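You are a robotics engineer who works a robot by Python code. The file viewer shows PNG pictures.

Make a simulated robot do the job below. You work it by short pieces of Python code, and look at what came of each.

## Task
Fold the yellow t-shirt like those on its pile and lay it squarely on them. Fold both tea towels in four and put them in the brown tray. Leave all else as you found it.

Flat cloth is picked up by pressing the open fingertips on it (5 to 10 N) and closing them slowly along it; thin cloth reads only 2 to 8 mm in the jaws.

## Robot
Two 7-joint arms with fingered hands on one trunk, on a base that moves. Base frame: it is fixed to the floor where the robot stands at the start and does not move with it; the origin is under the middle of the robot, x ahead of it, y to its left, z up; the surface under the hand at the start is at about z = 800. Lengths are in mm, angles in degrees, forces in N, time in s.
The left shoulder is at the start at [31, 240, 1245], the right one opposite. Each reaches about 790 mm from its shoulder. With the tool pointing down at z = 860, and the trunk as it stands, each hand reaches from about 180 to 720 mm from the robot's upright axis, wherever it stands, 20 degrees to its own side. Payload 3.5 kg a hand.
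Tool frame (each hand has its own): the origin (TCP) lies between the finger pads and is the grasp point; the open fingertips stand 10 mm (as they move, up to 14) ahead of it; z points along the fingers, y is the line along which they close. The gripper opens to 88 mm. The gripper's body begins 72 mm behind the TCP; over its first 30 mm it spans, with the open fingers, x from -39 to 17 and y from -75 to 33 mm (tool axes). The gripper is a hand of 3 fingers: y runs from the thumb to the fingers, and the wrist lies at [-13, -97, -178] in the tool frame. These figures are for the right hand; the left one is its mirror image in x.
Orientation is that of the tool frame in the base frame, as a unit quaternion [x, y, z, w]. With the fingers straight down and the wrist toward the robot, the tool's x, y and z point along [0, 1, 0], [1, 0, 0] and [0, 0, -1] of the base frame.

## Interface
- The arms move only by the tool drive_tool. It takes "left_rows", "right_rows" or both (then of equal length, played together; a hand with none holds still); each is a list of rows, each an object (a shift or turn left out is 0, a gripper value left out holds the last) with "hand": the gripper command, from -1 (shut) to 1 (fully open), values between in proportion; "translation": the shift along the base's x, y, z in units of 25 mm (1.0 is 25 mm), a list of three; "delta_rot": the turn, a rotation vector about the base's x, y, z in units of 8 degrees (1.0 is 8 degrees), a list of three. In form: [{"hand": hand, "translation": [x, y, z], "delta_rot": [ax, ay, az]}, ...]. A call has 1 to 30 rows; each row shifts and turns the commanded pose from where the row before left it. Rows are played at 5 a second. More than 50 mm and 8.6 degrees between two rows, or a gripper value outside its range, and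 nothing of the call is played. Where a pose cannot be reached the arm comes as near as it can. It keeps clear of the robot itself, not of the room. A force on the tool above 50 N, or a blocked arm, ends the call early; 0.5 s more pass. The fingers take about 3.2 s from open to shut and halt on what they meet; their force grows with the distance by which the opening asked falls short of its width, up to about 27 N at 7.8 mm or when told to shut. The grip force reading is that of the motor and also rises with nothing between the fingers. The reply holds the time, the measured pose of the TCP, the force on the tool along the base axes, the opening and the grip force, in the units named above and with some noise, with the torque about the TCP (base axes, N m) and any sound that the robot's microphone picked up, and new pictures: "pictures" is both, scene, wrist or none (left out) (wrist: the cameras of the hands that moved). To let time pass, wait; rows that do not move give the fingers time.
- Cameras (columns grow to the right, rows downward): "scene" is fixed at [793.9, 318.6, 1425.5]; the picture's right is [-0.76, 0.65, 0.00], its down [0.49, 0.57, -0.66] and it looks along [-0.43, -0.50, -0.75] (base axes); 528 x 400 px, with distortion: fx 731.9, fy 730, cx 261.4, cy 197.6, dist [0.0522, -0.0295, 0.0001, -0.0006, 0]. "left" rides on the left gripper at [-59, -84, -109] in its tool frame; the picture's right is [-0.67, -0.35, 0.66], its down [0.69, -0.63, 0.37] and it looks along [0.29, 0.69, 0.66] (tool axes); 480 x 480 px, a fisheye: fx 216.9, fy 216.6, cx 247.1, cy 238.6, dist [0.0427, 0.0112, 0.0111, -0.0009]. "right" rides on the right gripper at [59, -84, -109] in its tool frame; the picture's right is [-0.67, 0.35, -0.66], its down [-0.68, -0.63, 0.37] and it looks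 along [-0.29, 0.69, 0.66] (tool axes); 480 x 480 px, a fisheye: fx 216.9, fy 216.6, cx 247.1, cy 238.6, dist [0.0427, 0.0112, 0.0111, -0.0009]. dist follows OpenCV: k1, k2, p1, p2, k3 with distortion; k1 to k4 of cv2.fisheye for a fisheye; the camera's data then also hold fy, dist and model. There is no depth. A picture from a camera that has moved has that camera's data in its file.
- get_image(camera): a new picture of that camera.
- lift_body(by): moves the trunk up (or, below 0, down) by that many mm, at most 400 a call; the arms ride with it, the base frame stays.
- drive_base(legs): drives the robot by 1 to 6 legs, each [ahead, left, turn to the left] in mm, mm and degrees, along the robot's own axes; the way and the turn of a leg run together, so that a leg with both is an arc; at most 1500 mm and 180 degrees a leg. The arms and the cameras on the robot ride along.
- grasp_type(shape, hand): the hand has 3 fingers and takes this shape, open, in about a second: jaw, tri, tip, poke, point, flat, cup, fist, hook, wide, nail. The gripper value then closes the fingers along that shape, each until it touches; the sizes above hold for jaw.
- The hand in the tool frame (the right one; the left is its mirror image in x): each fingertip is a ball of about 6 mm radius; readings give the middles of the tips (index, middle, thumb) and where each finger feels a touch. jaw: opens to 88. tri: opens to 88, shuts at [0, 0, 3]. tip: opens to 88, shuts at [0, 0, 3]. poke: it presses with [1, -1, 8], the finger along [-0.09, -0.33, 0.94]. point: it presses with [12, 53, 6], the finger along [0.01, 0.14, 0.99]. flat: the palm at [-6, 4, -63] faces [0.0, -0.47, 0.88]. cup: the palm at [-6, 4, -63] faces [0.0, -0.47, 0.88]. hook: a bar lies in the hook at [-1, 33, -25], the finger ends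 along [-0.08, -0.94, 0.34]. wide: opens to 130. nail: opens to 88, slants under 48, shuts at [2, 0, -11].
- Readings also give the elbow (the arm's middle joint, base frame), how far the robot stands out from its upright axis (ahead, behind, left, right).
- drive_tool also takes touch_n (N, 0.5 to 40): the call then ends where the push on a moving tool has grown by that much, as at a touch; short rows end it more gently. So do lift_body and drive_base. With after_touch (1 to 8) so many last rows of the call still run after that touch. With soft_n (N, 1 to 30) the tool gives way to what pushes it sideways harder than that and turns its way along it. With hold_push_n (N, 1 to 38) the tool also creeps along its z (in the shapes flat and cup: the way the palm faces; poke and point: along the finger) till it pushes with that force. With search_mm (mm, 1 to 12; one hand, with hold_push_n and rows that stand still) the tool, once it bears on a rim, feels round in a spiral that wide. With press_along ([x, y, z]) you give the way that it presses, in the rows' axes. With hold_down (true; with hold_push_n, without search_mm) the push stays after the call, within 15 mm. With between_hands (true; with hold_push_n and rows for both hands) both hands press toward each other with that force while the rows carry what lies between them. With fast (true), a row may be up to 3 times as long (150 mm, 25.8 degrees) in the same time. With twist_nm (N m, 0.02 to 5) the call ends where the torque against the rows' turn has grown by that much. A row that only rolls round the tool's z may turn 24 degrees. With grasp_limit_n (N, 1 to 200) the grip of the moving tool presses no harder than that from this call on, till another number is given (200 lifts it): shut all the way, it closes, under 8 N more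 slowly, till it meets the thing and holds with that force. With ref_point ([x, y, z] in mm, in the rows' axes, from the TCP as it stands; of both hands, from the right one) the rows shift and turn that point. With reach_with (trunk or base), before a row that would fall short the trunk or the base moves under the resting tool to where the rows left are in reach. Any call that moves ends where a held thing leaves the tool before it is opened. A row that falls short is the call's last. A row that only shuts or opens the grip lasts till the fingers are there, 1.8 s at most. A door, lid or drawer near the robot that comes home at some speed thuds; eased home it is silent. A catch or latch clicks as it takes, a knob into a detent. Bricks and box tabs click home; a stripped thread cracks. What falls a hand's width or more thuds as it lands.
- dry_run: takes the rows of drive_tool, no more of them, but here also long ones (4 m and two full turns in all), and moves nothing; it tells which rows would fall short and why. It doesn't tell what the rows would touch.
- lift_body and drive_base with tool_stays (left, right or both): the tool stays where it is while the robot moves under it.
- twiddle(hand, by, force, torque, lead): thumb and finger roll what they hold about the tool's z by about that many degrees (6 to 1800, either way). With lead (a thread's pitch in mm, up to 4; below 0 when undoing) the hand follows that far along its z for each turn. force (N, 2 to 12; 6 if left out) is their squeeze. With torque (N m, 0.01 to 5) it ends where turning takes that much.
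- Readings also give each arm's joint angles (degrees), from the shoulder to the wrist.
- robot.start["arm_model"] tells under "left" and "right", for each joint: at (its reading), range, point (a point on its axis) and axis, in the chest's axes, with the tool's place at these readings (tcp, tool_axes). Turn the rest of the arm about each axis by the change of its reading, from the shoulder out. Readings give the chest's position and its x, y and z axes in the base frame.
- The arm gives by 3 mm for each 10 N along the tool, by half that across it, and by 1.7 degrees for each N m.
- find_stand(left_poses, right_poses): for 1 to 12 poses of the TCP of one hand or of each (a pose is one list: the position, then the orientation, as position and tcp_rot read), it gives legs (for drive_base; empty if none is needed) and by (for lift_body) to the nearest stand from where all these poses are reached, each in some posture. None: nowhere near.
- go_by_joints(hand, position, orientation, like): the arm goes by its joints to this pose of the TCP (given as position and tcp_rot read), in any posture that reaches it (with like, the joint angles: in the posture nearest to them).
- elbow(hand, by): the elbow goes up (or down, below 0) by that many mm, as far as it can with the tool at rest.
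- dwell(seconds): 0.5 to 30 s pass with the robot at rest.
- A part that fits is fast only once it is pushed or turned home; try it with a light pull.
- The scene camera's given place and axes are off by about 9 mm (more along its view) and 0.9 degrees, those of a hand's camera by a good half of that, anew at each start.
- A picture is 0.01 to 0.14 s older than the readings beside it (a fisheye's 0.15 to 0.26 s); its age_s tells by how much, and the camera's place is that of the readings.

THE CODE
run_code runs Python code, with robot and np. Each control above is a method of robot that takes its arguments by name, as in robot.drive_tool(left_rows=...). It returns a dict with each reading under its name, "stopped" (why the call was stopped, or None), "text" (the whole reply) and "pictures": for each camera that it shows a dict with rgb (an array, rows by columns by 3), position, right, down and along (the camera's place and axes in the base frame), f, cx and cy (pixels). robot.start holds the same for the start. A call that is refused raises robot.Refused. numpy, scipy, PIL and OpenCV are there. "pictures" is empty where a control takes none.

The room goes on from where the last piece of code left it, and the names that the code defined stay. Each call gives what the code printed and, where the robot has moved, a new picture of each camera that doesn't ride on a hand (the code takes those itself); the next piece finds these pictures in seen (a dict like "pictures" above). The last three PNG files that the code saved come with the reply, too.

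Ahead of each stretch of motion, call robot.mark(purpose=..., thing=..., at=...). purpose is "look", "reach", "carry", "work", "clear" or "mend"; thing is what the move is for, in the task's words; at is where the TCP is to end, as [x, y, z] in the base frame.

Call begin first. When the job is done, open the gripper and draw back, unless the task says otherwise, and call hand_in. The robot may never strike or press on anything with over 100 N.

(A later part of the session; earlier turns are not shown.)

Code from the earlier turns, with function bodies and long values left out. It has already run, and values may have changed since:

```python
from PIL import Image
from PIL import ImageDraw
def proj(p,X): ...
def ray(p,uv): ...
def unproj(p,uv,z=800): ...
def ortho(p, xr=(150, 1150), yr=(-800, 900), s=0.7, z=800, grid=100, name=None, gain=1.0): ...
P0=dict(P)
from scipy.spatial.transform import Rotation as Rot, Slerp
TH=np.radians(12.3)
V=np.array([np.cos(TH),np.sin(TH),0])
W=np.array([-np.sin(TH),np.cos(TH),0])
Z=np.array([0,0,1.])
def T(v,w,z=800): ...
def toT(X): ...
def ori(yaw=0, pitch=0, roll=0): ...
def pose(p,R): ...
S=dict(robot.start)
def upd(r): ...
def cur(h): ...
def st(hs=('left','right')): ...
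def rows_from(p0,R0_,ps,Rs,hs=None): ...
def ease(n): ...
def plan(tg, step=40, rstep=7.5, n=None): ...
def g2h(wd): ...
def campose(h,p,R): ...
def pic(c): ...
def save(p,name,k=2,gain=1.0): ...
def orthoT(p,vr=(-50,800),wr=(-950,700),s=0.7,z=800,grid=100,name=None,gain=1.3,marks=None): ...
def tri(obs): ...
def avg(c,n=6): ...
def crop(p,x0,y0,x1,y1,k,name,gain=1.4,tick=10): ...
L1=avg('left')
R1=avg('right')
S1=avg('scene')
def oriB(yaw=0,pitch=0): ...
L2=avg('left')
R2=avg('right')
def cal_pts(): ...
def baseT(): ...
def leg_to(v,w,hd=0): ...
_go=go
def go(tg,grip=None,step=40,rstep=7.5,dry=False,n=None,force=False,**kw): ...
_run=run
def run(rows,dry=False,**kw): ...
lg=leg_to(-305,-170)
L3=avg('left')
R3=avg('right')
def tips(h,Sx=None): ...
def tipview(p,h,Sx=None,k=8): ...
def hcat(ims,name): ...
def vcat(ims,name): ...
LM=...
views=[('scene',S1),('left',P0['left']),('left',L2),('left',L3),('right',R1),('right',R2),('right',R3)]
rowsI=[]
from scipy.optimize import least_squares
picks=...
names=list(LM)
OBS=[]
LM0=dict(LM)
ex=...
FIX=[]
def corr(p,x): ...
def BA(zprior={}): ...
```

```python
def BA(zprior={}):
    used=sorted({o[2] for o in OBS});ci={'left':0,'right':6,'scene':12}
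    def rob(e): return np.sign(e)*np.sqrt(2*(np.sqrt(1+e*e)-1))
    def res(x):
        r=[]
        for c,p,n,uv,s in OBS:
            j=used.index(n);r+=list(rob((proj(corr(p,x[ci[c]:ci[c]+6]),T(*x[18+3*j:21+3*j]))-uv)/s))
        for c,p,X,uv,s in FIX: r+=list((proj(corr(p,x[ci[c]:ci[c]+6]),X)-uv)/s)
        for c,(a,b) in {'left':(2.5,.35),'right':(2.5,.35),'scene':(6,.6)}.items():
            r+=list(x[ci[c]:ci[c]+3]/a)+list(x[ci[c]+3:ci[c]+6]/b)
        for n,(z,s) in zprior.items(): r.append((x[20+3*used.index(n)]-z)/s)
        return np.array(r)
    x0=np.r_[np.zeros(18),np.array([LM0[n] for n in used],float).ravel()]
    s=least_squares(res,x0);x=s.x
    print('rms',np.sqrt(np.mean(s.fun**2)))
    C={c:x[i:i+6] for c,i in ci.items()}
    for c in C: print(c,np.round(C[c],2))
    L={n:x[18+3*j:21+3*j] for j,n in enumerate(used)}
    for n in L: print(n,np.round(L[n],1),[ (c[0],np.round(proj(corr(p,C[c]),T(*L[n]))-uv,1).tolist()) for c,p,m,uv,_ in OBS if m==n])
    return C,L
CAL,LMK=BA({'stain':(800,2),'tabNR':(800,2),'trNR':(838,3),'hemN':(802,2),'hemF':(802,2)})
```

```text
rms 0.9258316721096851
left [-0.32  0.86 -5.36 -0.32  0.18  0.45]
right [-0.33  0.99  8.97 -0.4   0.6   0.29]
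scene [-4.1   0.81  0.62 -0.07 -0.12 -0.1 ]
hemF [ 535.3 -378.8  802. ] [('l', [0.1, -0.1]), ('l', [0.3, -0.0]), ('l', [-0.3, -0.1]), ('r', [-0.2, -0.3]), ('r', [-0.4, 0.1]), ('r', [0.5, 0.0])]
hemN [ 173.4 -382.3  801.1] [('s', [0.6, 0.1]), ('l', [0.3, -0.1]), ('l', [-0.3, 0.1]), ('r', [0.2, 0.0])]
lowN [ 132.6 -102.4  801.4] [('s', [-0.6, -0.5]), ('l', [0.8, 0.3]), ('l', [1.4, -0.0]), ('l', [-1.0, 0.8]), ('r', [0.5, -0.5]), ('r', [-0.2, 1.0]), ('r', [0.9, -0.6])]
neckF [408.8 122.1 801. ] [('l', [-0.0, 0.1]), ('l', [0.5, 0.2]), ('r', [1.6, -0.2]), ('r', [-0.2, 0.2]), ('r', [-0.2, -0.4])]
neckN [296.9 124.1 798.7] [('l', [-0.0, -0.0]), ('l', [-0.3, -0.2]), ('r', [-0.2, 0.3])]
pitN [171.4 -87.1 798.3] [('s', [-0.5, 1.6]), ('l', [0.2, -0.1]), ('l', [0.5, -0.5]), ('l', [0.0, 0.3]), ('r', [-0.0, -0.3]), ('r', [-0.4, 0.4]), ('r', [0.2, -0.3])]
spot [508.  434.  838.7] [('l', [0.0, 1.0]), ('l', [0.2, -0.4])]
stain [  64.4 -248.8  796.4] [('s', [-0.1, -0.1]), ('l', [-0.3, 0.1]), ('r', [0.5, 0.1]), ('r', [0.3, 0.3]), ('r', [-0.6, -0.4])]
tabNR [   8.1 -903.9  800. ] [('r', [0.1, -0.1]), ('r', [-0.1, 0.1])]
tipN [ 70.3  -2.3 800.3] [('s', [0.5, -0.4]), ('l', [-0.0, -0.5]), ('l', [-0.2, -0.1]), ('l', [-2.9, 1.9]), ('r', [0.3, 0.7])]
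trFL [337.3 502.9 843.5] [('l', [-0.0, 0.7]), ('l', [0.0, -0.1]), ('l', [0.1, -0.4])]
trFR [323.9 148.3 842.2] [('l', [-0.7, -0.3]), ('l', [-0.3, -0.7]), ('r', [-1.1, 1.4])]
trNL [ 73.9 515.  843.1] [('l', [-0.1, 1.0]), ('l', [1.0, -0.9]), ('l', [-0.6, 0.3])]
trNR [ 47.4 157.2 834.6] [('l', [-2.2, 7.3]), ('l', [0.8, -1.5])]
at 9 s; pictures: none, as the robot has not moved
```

```python
OBS=[o for o in OBS if o[2]!='trNR']
import io,contextlib
with contextlib.redirect_stdout(io.StringIO()): CAL,LMK=BA({'stain':(800,2),'tabNR':(800,2),'hemN':(802,2),'hemF':(802,2)})
print(CAL)
def rawpic(c): return robot.get_image(camera=c)['pictures'][c]
def pic(c): return corr(rawpic(c),CAL[c])
tg={'left':[(T(102,-4,826),ori())],'right':[(T(192,-360,826),ori())]}
robot.mark(purpose='reach',thing='yellow t-shirt, near sleeve and hem corner',at=list(T(102,-4,811)))
go(tg,grip={'left':36,'right':32},step=30); st()
def near(h,p=None,half=90,s=3,z=803):
    p=p or avg(h,3);c=toT(cur(h)[0])
    return orthoT(p,vr=(c[0]-half,c[0]+half),wr=(c[1]-half,c[1]+half),s=s,z=z,grid=20,gain=1.3,marks=toT(tips(h)))
hcat([near('left'),near('right')],'a.png')
```

```text
{'left': array([-0.27082584,  1.08433113, -4.80465634, -0.26970178,  0.20742816,
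        0.40380412]), 'right': array([-0.43704782,  0.96009936,  9.18264053, -0.40127055,  0.62905727,
        0.2840217 ]), 'scene': array([-4.16942109,  0.90412761,  0.63591837, -0.08014678, -0.13299376,
       -0.07067352])}
DRY 6 ['every row is in reach']
left T [101.3  -2.1 825.7] base [402.4  19.5 825.7] F [-1.4, -1.2, -0.8] w 36.6 gf 0.0 J [2.5, 15.7, -21.8, 113.1, 23.0, -87.2, 54.0] elbT [-249.  137.  952.]
right T [ 191.9 -358.6  826.8] base [ 566.9 -309.5  826.8] F [-1.4, 0.7, -0.1] w 31.3 gf 0.1 J [19.5, 19.1, -22.3, 94.2, 29.8, -81.2, 53.2] elbT [-163. -496.  977.]
stopped: None | clock 10.7 | base [40.4, -234.3, 11.8] | chest [29.5, -236.5, 1245.7] [-321.0, 133.0]
Traceback (most recent call last):
  File "code14", line 14, in <module>
    hcat([near('left'),near('right')],'a.png')
          ~~~~^^^^^^^^
  File "code14", line 13, in near
    return orthoT(p,vr=(c[0]-half,c[0]+half),wr=(c[1]-half,c[1]+half),s=s,z=z,grid=20,gain=1.3,marks=toT(tips(h)))
  File "code4", line 100, in orthoT
    for m in (marks or []):
              ^^^^^^^^^^^
ValueError: The truth value of an array with more than one element is ambiguous. Use a.any() or a.all()
at 11 s; pictures: scene
```

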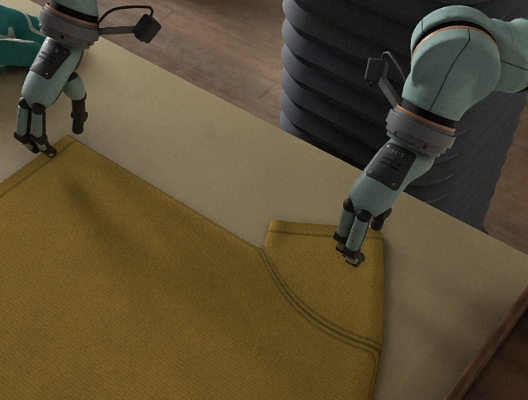

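```python
def near(h,p=None,half=90,s=3,z=803):
    p=p or avg(h,3);c=toT(cur(h)[0])
    return orthoT(p,vr=(c[0]-half,c[0]+half),wr=(c[1]-half,c[1]+half),s=s,z=z,grid=20,gain=1.3,marks=list(toT(tips(h))))
hcat([near('left'),near('right')],'a.png')
def both(name='b.png',k=1.25,gain=1.3):
    ims=[]
    for h in('left','right'):
        p=avg(h,3);a=np.clip(p['rgb']*gain,0,255).astype(np.uint8);ims.append(Image.fromarray(a).resize((int(480*k),int(480*k)),Image.BICUBIC))
    hcat(ims,name)
both()
```

```text
at 11 s; pictures: a.png, b.png
```

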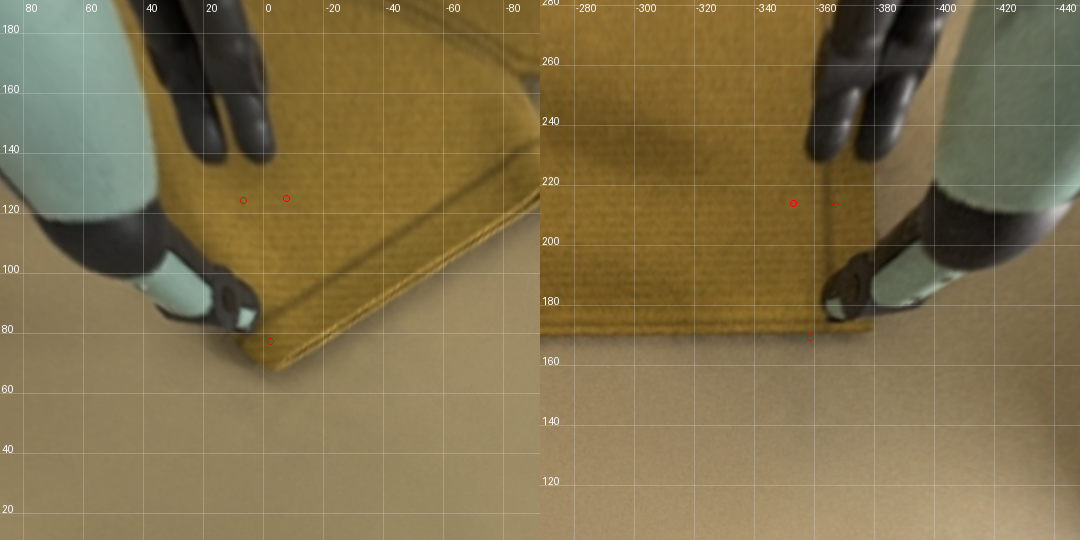

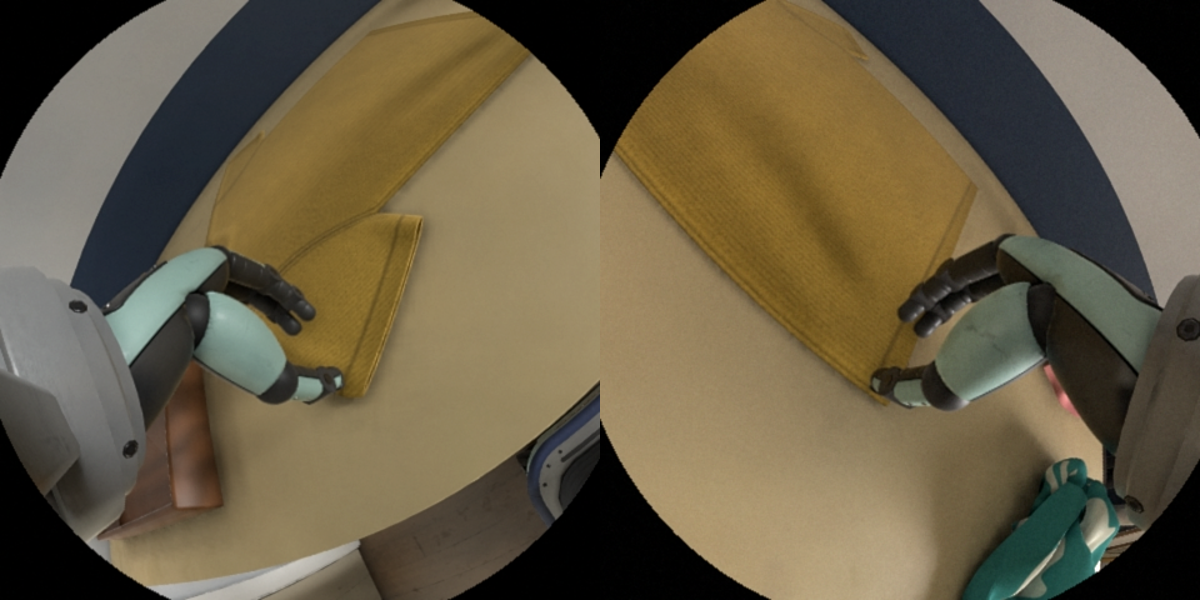

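```python
def tr(dv=0,dw=0,dz=0): return [float(a) for a in (dv*V+dw*W+dz*Z)/25]
robot.mark(purpose='work',thing='yellow t-shirt, pinch near side',at=list(T(102,-4,810)))
rows={'left':[{'translation':tr(0,-1,-6)},{'translation':tr(0,-1,-5)},{},{},{},{}],
      'right':[{'translation':tr(2,-1.5,-6)},{'translation':tr(2,-1.5,-6)},{},{},{},{}]}
r=run(rows,hold_push_n=7); print(r['text'])
```

```text
clock: 12.2
left_position: [403.6, 17.2, 811.8]
left_tcp_rot: [0.627, 0.779, 0.001, 0.002]
left_contact_force: [-1.0, -2.9, 7.2]
left_mean force: [-0.65, -2.3, 8.58]
left_moment: [0.34, -0.21, 0.18]
left_gripper_width: 33.6
left_grip_force: 0.1
left_shape: jaw
left_fingertips: [[-4.9, 23.0, 4.4], [9.2, 23.3, 3.3], [-0.4, -24.4, 3.5]]
left_joint angles: [2.5, 15.8, -22.8, 110.4, 21.0, -83.6, 53.8]
left_elbow: [30.0, 81.0, 952.0]
right_position: [571.3, -311.6, 810.9]
right_tcp_rot: [0.629, 0.778, 0.002, -0.001]
right_contact_force: [-0.8, 1.1, 5.0]
right_mean force: [-1.53, -0.32, 2.74]
right_moment: [-0.08, 0.05, 0.06]
right_gripper_width: 31.3
right_grip_force: 0.0
right_shape: jaw
right_fingertips: [[5.6, 22.1, 3.1], [-8.5, 22.0, 2.7], [-0.1, -22.5, 3.4]]
right_joint angles: [19.8, 19.3, -23.1, 90.5, 28.3, -76.6, 52.0]
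right_elbow: [250.0, -519.0, 977.0]
left joints allow a turn about the tool's z of: [290.0, -40.0]
right joints allow a turn about the tool's z of: [60.0, -120.0]
trunk travel left (down, up): [-321.0, 133.0]
robot x, y, heading: [40.4, -234.3, 11.8]
stands out: [560.0, 240.0, 380.0, 390.0]
chest position: [28.4, -236.9, 1245.8]
chest axes: [[0.9782, 0.2019, -0.0493], [-0.2022, 0.9794, 0.0002], [0.0483, 0.0097, 0.9988]]
at 12 s; pictures: scene
```

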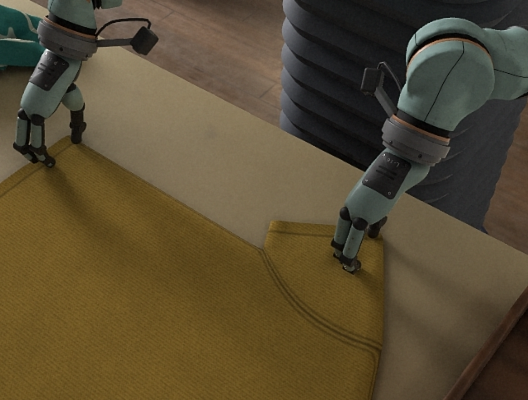

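```python
def closerows(w0,n=8,pre=1,post=2):
    return [{} for _ in range(pre)]+[{'hand':g2h(w0*(1-(i+1)/n)),'translation':[0,0,0]} for i in range(n)]+[{} for _ in range(post)]
r=run({'left':closerows(34,8,2),'right':closerows(31,8,2)},hold_push_n=7); print(r['text'])
both('b.png')
```

```text
clock: 17.1
left_position: [403.4, 17.9, 810.5]
left_tcp_rot: [0.626, 0.78, 0.003, 0.002]
left_contact_force: [-1.2, 0.4, 8.4]
left_mean force: [-1.3, -2.03, 6.51]
left_moment: [0.13, -0.42, 0.11]
left_gripper_width: 3.9
left_grip_force: 27.1
left_shape: jaw
left_fingertips: [[-6.3, 6.7, 3.2], [9.5, 4.2, 0.7], [-1.0, -1.8, 0.5]]
left_joint angles: [2.4, 15.8, -22.9, 110.1, 20.5, -83.0, 53.7]
left_elbow: [29.0, 81.0, 952.0]
right_position: [570.9, -311.0, 809.8]
right_tcp_rot: [0.629, 0.778, 0.002, 0.0]
right_contact_force: [-0.7, -0.8, 7.1]
right_mean force: [-0.29, -0.63, 6.45]
right_moment: [0.08, 0.1, 0.12]
right_gripper_width: 5.0
right_grip_force: 26.5
right_shape: jaw
right_fingertips: [[4.8, 8.3, 3.7], [-10.4, 8.1, 1.9], [0.5, -3.8, 1.2]]
right_joint angles: [19.7, 19.2, -23.1, 90.3, 28.0, -76.2, 51.9]
right_elbow: [250.0, -518.0, 977.0]
left joints allow a turn about the tool's z of: [290.0, -40.0]
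right joints allow a turn about the tool's z of: [60.0, -120.0]
trunk travel left (down, up): [-321.0, 133.0]
robot x, y, heading: [40.4, -234.3, 11.8]
stands out: [540.0, 240.0, 380.0, 390.0]
chest position: [27.6, -236.5, 1245.8]
chest axes: [[0.9782, 0.202, -0.0487], [-0.2022, 0.9793, -0.0002], [0.0476, 0.0101, 0.9988]]
at 17 s; pictures: scene, b.png
```

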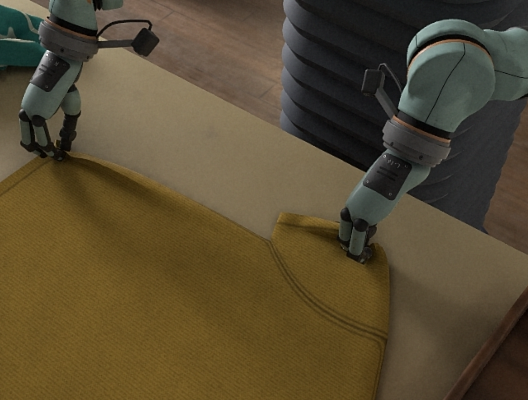

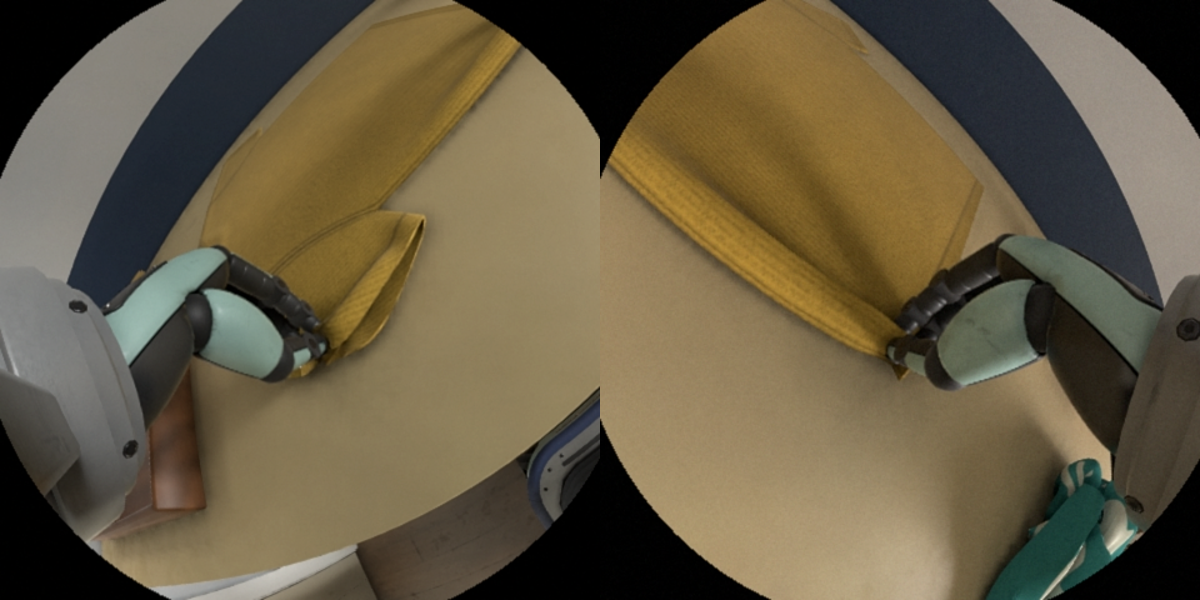

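```python
pl=toT(cur('left')[0]);pr=toT(cur('right')[0]);print(pl,pr)
tg={'left':[(T(pl[0]-15,pl[1],826),ori()),(T(pl[0]-100,pl[1],838),ori())],'right':[(T(pr[0]-15,pr[1],823),ori()),(T(pr[0]-102,pr[1]-2,828),ori())]}
robot.mark(purpose='work',thing='yellow t-shirt, draw nearer for folding',at=list(tg['left'][-1][0]))
go(tg,step=16); st()
La=avg('left',3);Ra=avg('right',3);Sa=avg('scene',3)
hcat([orthoT(La,vr=(-60,600),wr=(-430,200),s=0.9,z=803,grid=50,gain=1.2),orthoT(Ra,vr=(-60,600),wr=(-430,200),s=0.9,z=803,grid=50,gain=1.2)],'a.png')
orthoT(Sa,vr=(-60,450),wr=(-430,200),s=1.5,z=803,grid=50,gain=1.2,name='c.png')
both()
```

```text
[101.90861959  -3.899135   810.5       ] [ 195.49805926 -360.93201413  809.8       ]
DRY 8 ['every row is in reach']
left T [  1.3  -4.6 834. ] base [305.2  -4.2 834. ] F [1.2, -2.2, -1.6] w 0.0 gf 27.2 J [-14.0, 17.7, -26.5, 129.6, 17.2, -88.2, 55.3] elbT [-342.  146.  960.]
right T [  93.7 -363.3  825. ] base [ 471.9 -335.   825. ] F [-0.6, 0.7, 0.0] w 3.1 gf 27.2 J [3.2, 21.0, -23.3, 113.8, 26.7, -86.3, 55.4] elbT [-252. -510.  959.]
stopped: None | clock 19.2 | base [40.4, -234.3, 11.8] | chest [28.6, -236.7, 1245.1] [-321.0, 133.0]
at 20 s; pictures: scene, a.png, c.png, b.png
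```

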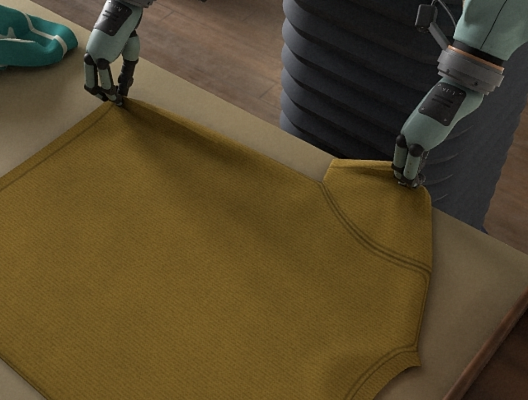

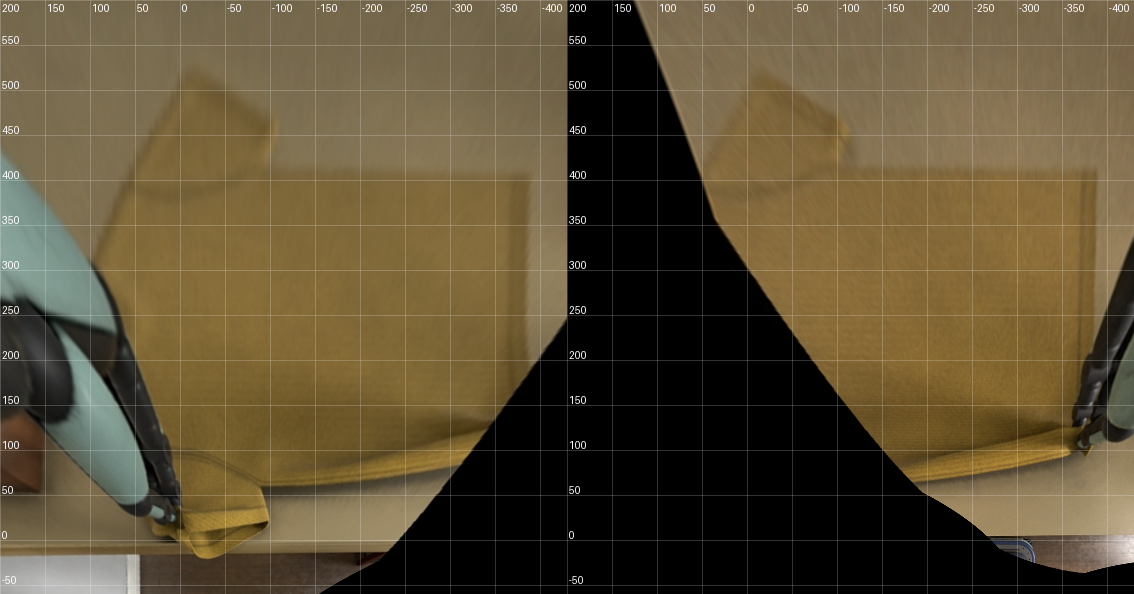

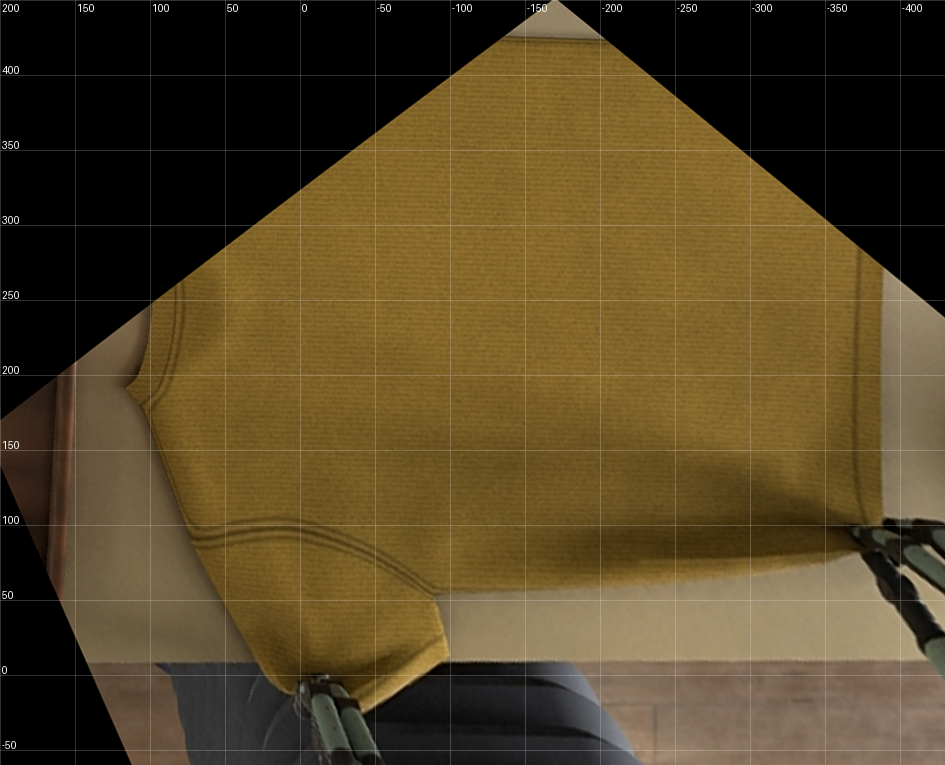

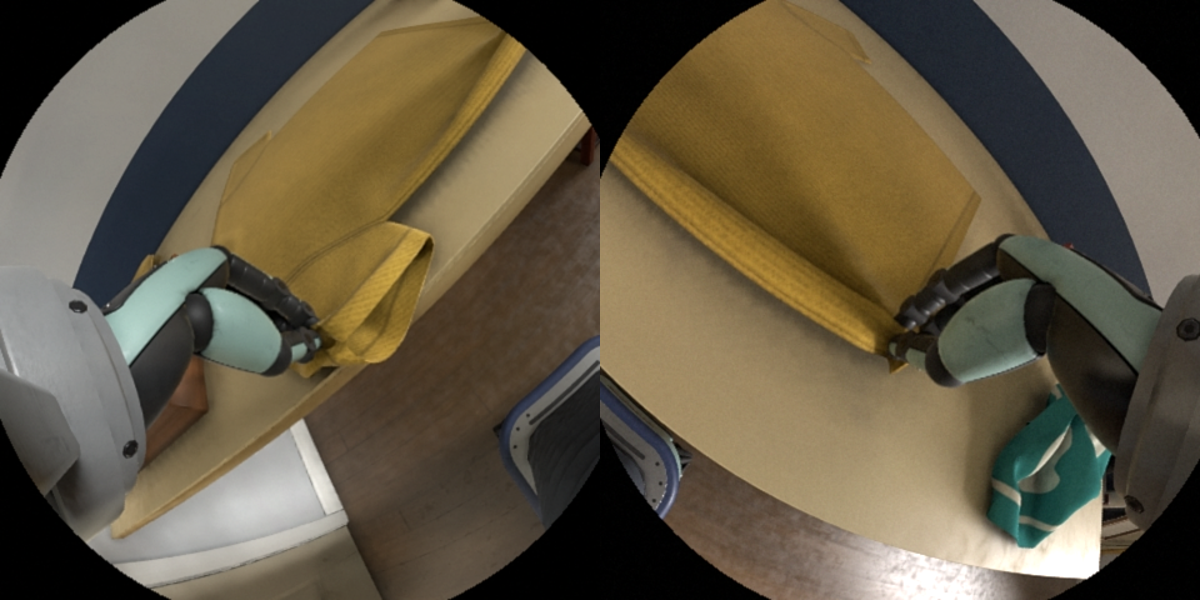

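```python
def arc(p0,p1,hgt,pit0,pit1,yaw0=0,yaw1=None,K=6,zb=None):
    yaw1=yaw0 if yaw1 is None else yaw1
    p0=np.array(p0,float);p1=np.array(p1,float);out=[]
    for k in range(1,K+1):
        a=np.pi*k/K; s=0.6*(1-np.cos(a))/2+0.4*k/K
        q=p0+(p1-p0)*s; q[2]+=hgt*np.sin(a)
        out.append((T(*q),ori(yaw0+(yaw1-yaw0)*k/K,pit0+(pit1-pit0)*k/K)))
    return out
pl=toT(cur('left')[0]);pr=toT(cur('right')[0])
tg={'left':arc(pl,(258,-4,830),82,0,-18),'right':arc(pr,(168,-364,828),24,0,-30)}
robot.mark(purpose='work',thing='yellow t-shirt, fold near side in',at=list(tg['left'][-1][0]))
go(tg,step=22); st()
def look(vr=(-60,600),wr=(-430,200),z=805,raw=True,s=0.9):
    global La,Ra,Sa
    La=avg('left',3);Ra=avg('right',3);Sa=avg('scene',3)
    hcat([orthoT(La,vr=vr,wr=wr,s=s,z=z,grid=50,gain=1.2),orthoT(Ra,vr=vr,wr=wr,s=s,z=z,grid=50,gain=1.2)],'a.png')
    orthoT(Sa,vr=(vr[0],min(450,vr[1])),wr=wr,s=s*1.6,z=z,grid=50,gain=1.3,name='c.png')
    if raw: both()
look()
```

```text
DRY 15 ['every row is in reach']
left T [258.6  -4.2 830.2] base [556.6  51.  830.2] F [-0.1, -1.9, -0.5] w 0.0 gf 26.9 J [41.3, 13.3, -16.4, 62.6, 44.3, -92.3, 48.4] elbT [ -55.   97. 1032.]
right T [ 168.6 -363.6  827.8] base [ 545.2 -319.3  827.8] F [-2.7, -1.1, 1.0] w 1.6 gf 26.8 J [31.2, 11.6, -11.2, 78.2, 54.8, -117.4, 56.4] elbT [-105. -452.  998.]
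stopped: None | clock 23.1 | base [40.4, -234.3, 11.8] | chest [31.1, -236.2, 1245.7] [-321.0, 133.0]
at 24 s; pictures: scene, a.png, c.png, b.png
```

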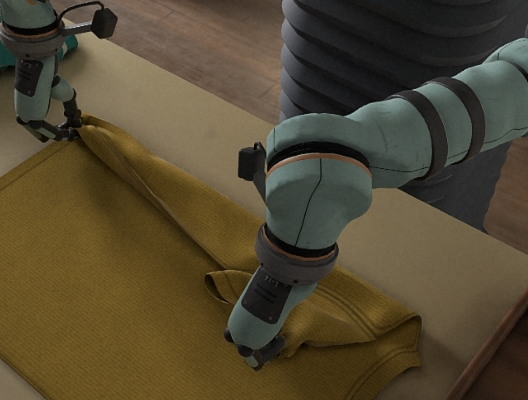

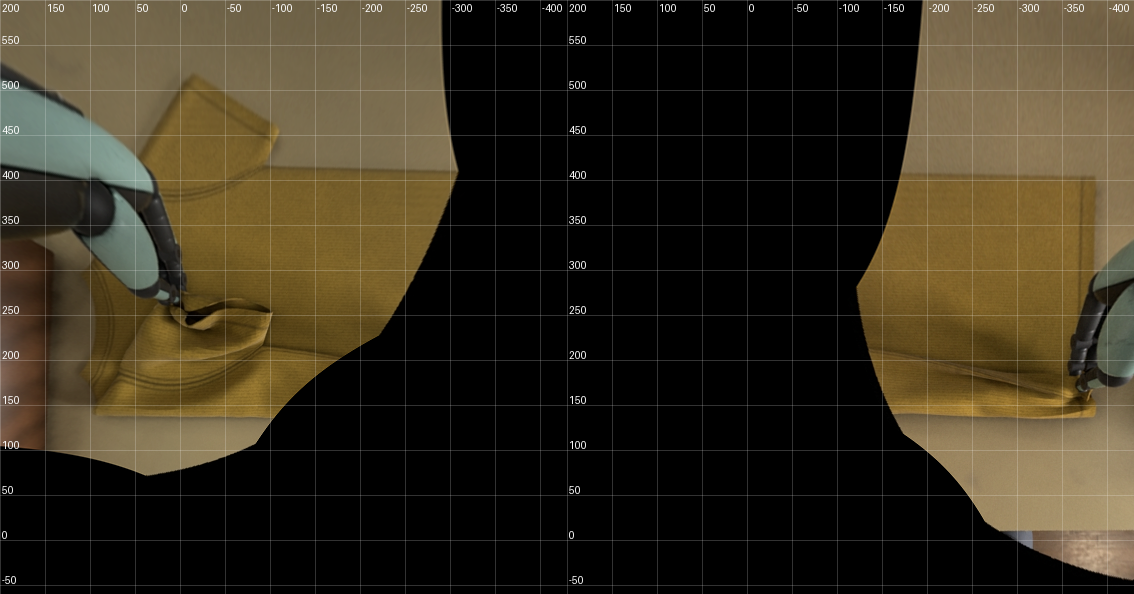

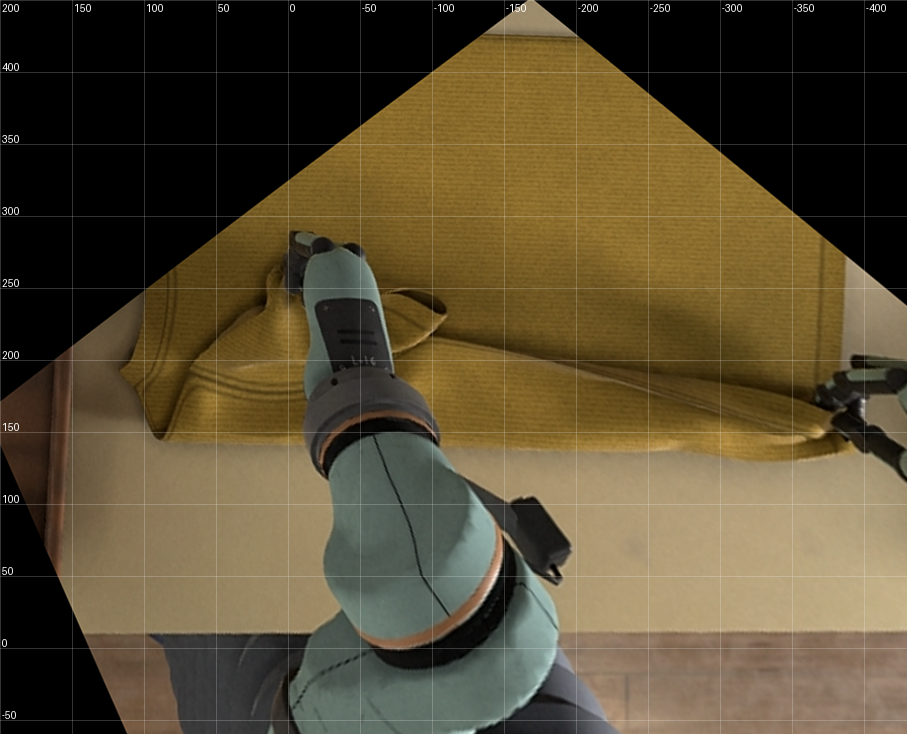

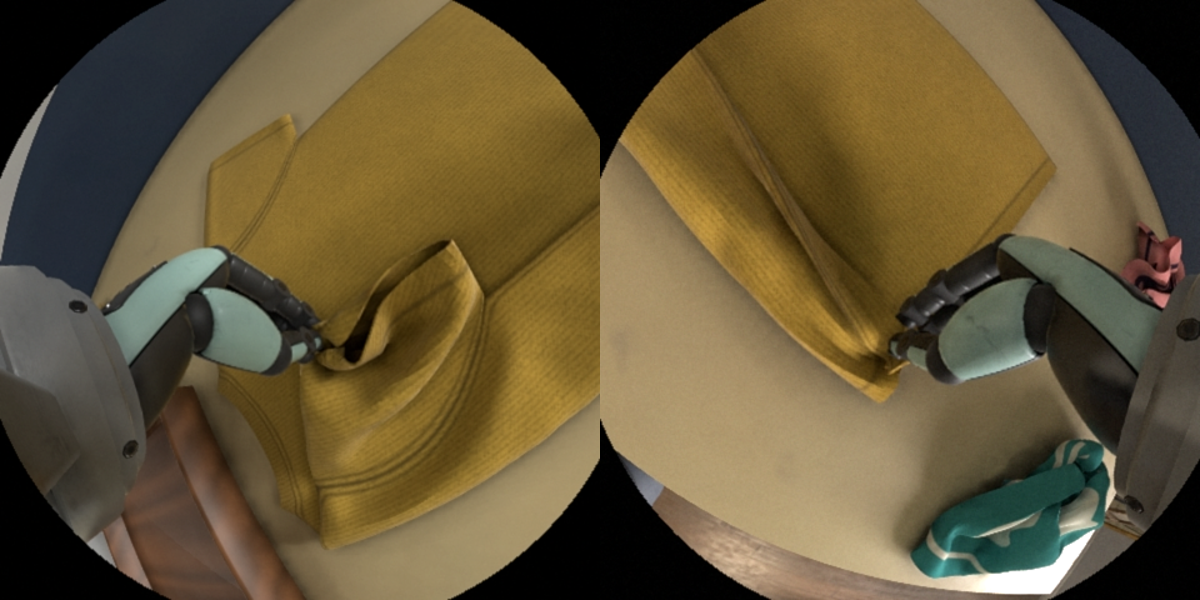

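```python
go({'left':[(T(266,-4,826),ori(0,-18))],'right':[(T(185,-364,824),ori(0,-30))]},step=8)
robot.mark(purpose='clear',thing='yellow t-shirt',at=list(T(340,-4,880)))
tg={'left':[(T(290,-6,826),ori(0,-12)),(T(335,-10,830),ori(0,-3)),(T(350,-10,880),ori(0,0))],
    'right':[(T(206,-364,825),ori(0,-18)),(T(250,-364,828),ori(0,-5)),(T(275,-364,880),ori(0,0))]}
rows=plan(tg,step=9)
for h in rows: rows[h][0]['hand']=g2h(30)
for h in rows: rows[h].insert(0,{'hand':g2h(14)})
run(rows,dry=True)
```

```text
DRY 3 ['every row is in reach']
DRY 18 ['every row is in reach']
at 25 s; pictures: scene
```

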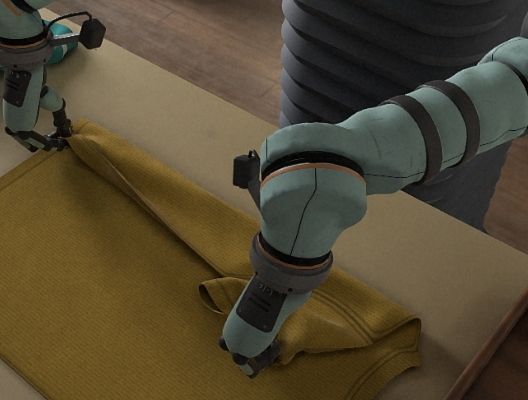

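```python
run(rows); st(); look()
```

```text
left T [350.7 -10.5 880.3] base [647.9  64.5 880.3] F [-1.6, -2.4, -3.3] w 28.5 gf 0.1 J [50.1, 14.3, -18.9, 53.4, 33.8, -70.3, 43.2] elbT [ -21.   90. 1068.]
right T [ 274.6 -364.7  880.5] base [ 649.  -297.8  880.5] F [-2.9, -1.0, -0.9] w 30.4 gf 0.1 J [34.5, 17.6, -17.0, 80.8, 36.4, -84.0, 47.7] elbT [ -89. -478. 1014.]
stopped: None | clock 30.1 | base [40.4, -234.3, 11.8] | chest [31.7, -236.3, 1245.5] [-321.0, 133.0]
at 30 s; pictures: scene, a.png, c.png, b.png
```

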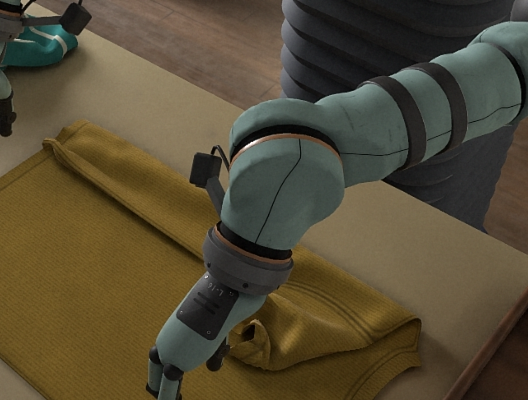

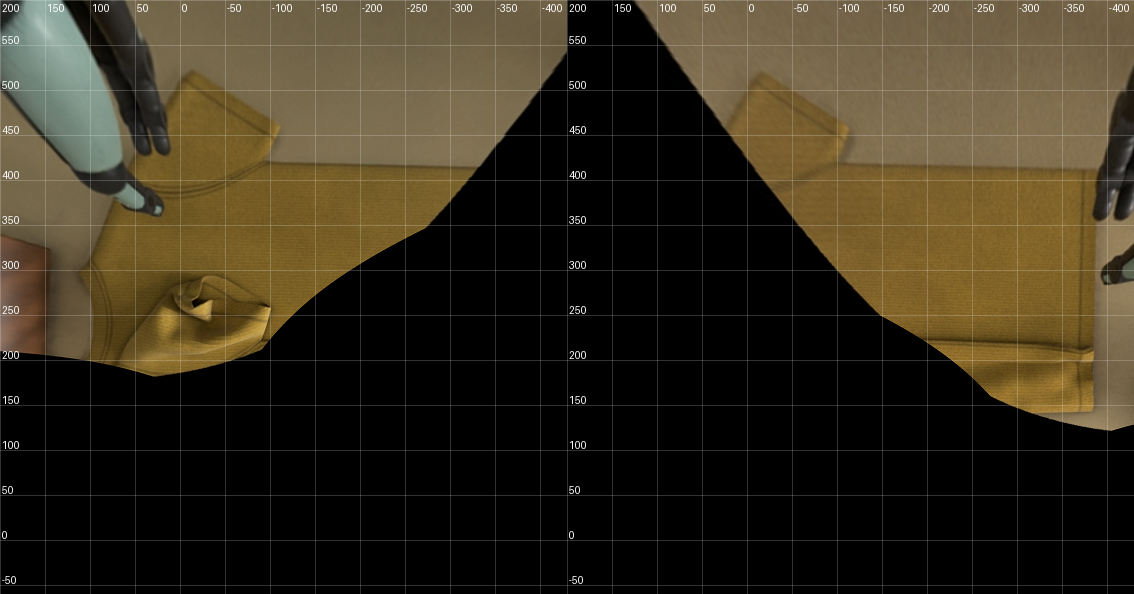

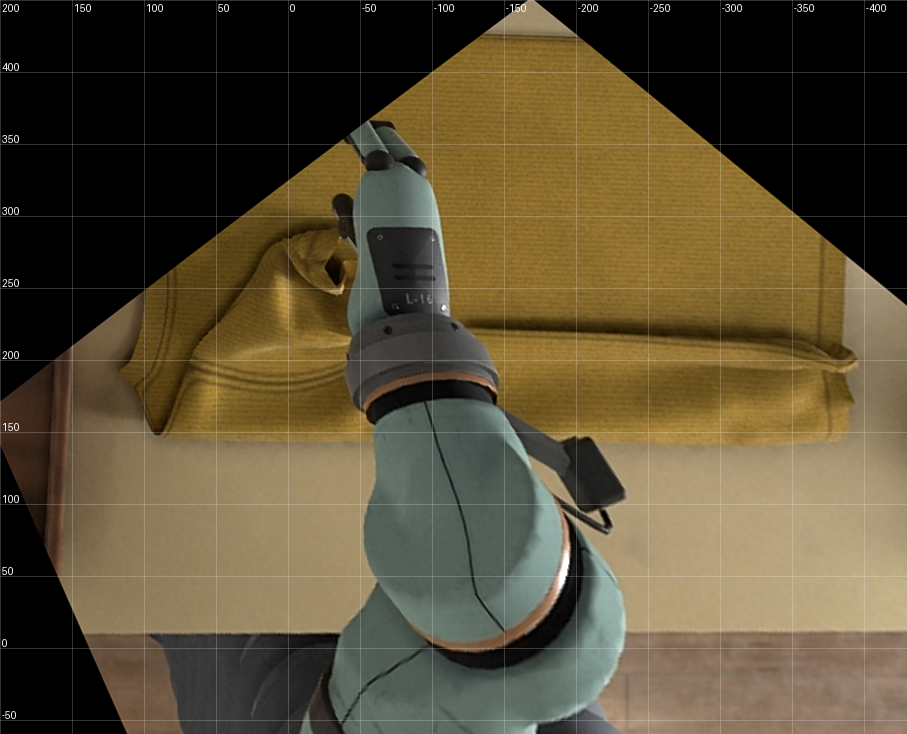

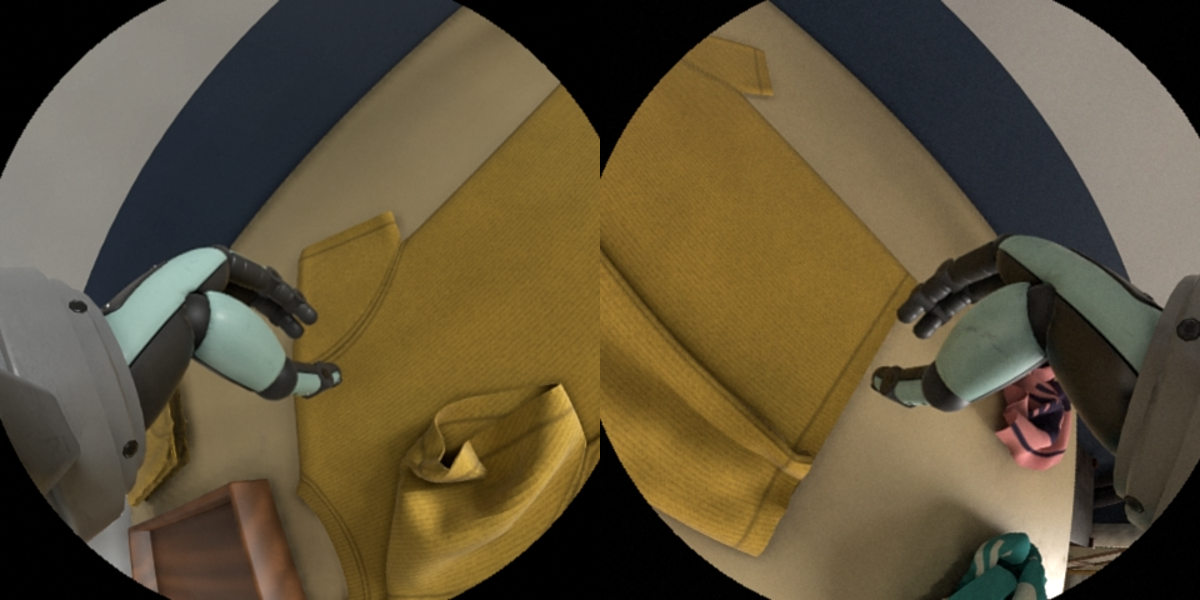

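```python
La=avg('left',8);Sa=avg('scene',8);Ra=avg('right',8)
crop(La,300,280,480,470,5,'a.png',1.6)
crop(Sa,200,270,430,400,5,'b.png',1.8)
crop(Ra,40,300,200,460,5,'c.png',1.5)
```

```text
at 30 s; pictures: a.png, b.png, c.png
```

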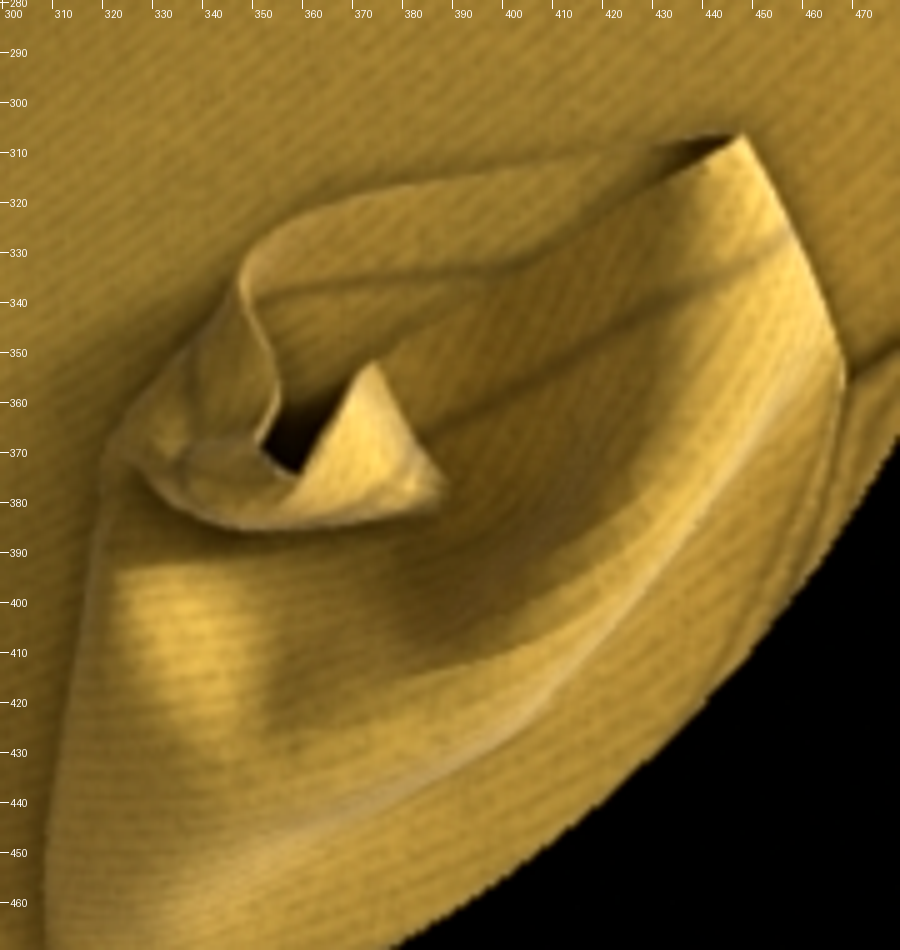

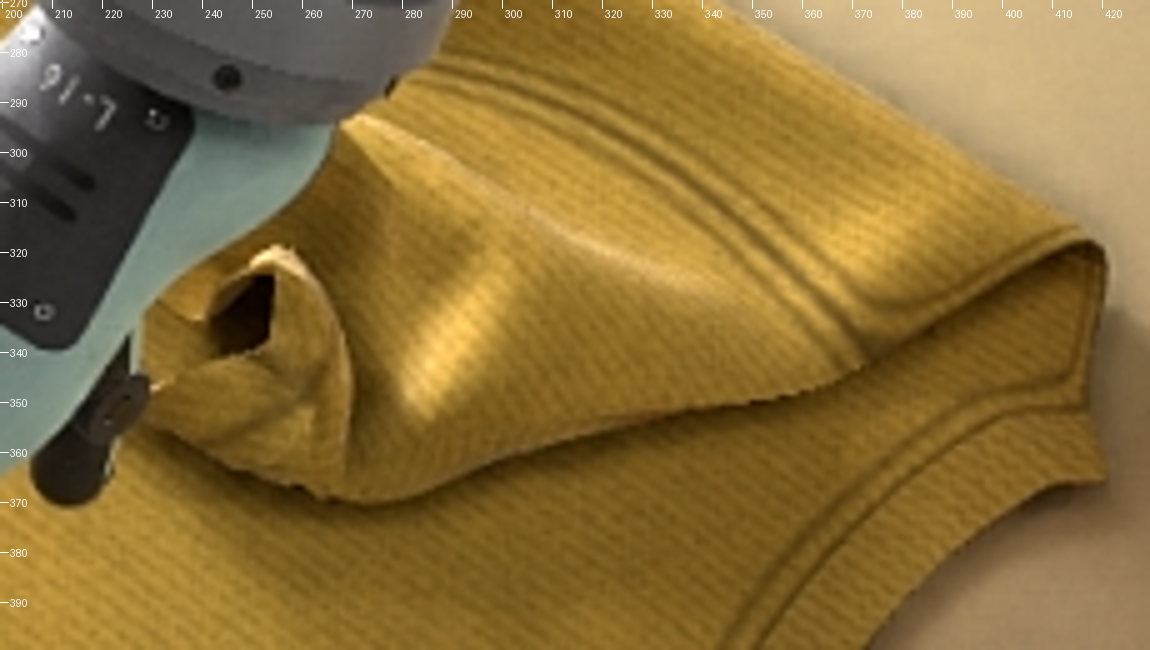

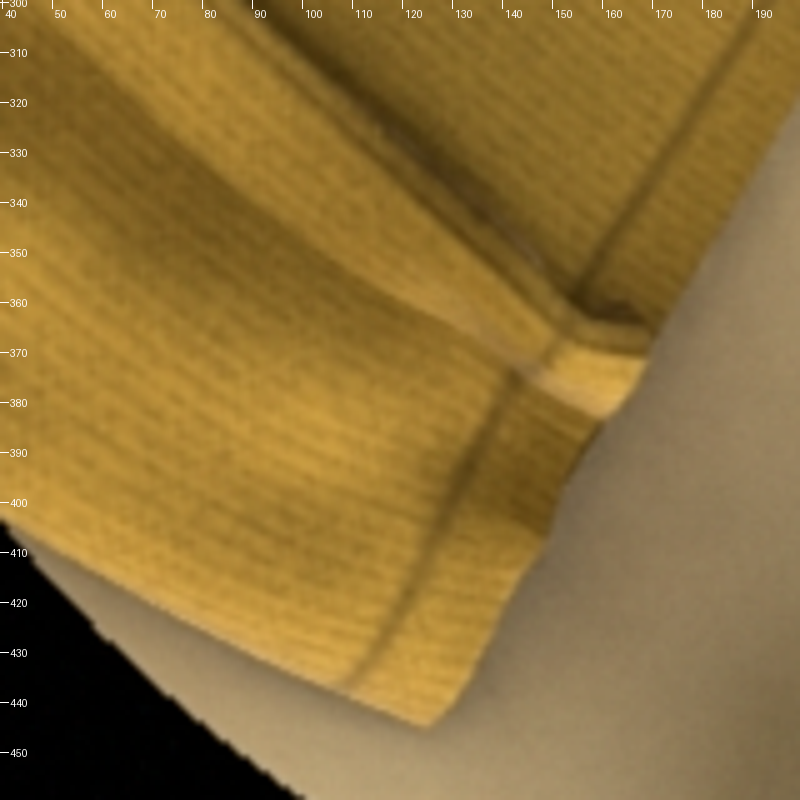

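```python
robot.mark(purpose='work',thing='yellow t-shirt, smooth the folded sleeve',at=list(T(325,-26,819)))
go({'left':[(T(260,-20,868),ori()),(T(230,-20,838),ori())],'right':[(T(205,-366,862),ori()),(T(180,-366,836),ori())]},grip={'left':6,'right':6},step=25)
go({'left':[(T(236,-20,820),ori()),(T(280,-22,818),ori()),(T(325,-24,817),ori()),(T(340,-24,850),ori())],
    'right':[(T(184,-366,821),ori()),(T(208,-366,818),ori()),(T(235,-366,817),ori()),(T(250,-366,850),ori())]},step=12)
st()
La=avg('left',4);Sa=avg('scene',4);Ra=avg('right',4)
crop(Sa,0,100,430,400,2,'b.png',1.6,tick=0); both('a.png')
```

```text
DRY 6 ['every row is in reach']
DRY 13 ['every row is in reach']
left T [340.5 -23.9 849.6] base [640.8  49.2 849.6] F [-1.9, -2.6, -3.6] w 7.2 gf 0.2 J [48.0, 12.7, -21.6, 51.7, 29.9, -64.9, 44.8] elbT [ -30.   83. 1057.]
right T [ 250.4 -365.6  850.4] base [ 625.5 -303.9  850.4] F [-1.8, -1.5, -2.7] w 6.6 gf 0.1 J [29.0, 18.2, -19.1, 83.6, 33.2, -79.8, 48.6] elbT [-115. -485.  999.]
stopped: None | clock 34.8 | base [40.4, -234.3, 11.8] | chest [31.3, -236.2, 1246.1] [-321.0, 133.0]
at 35 s; pictures: scene, b.png, a.png
```

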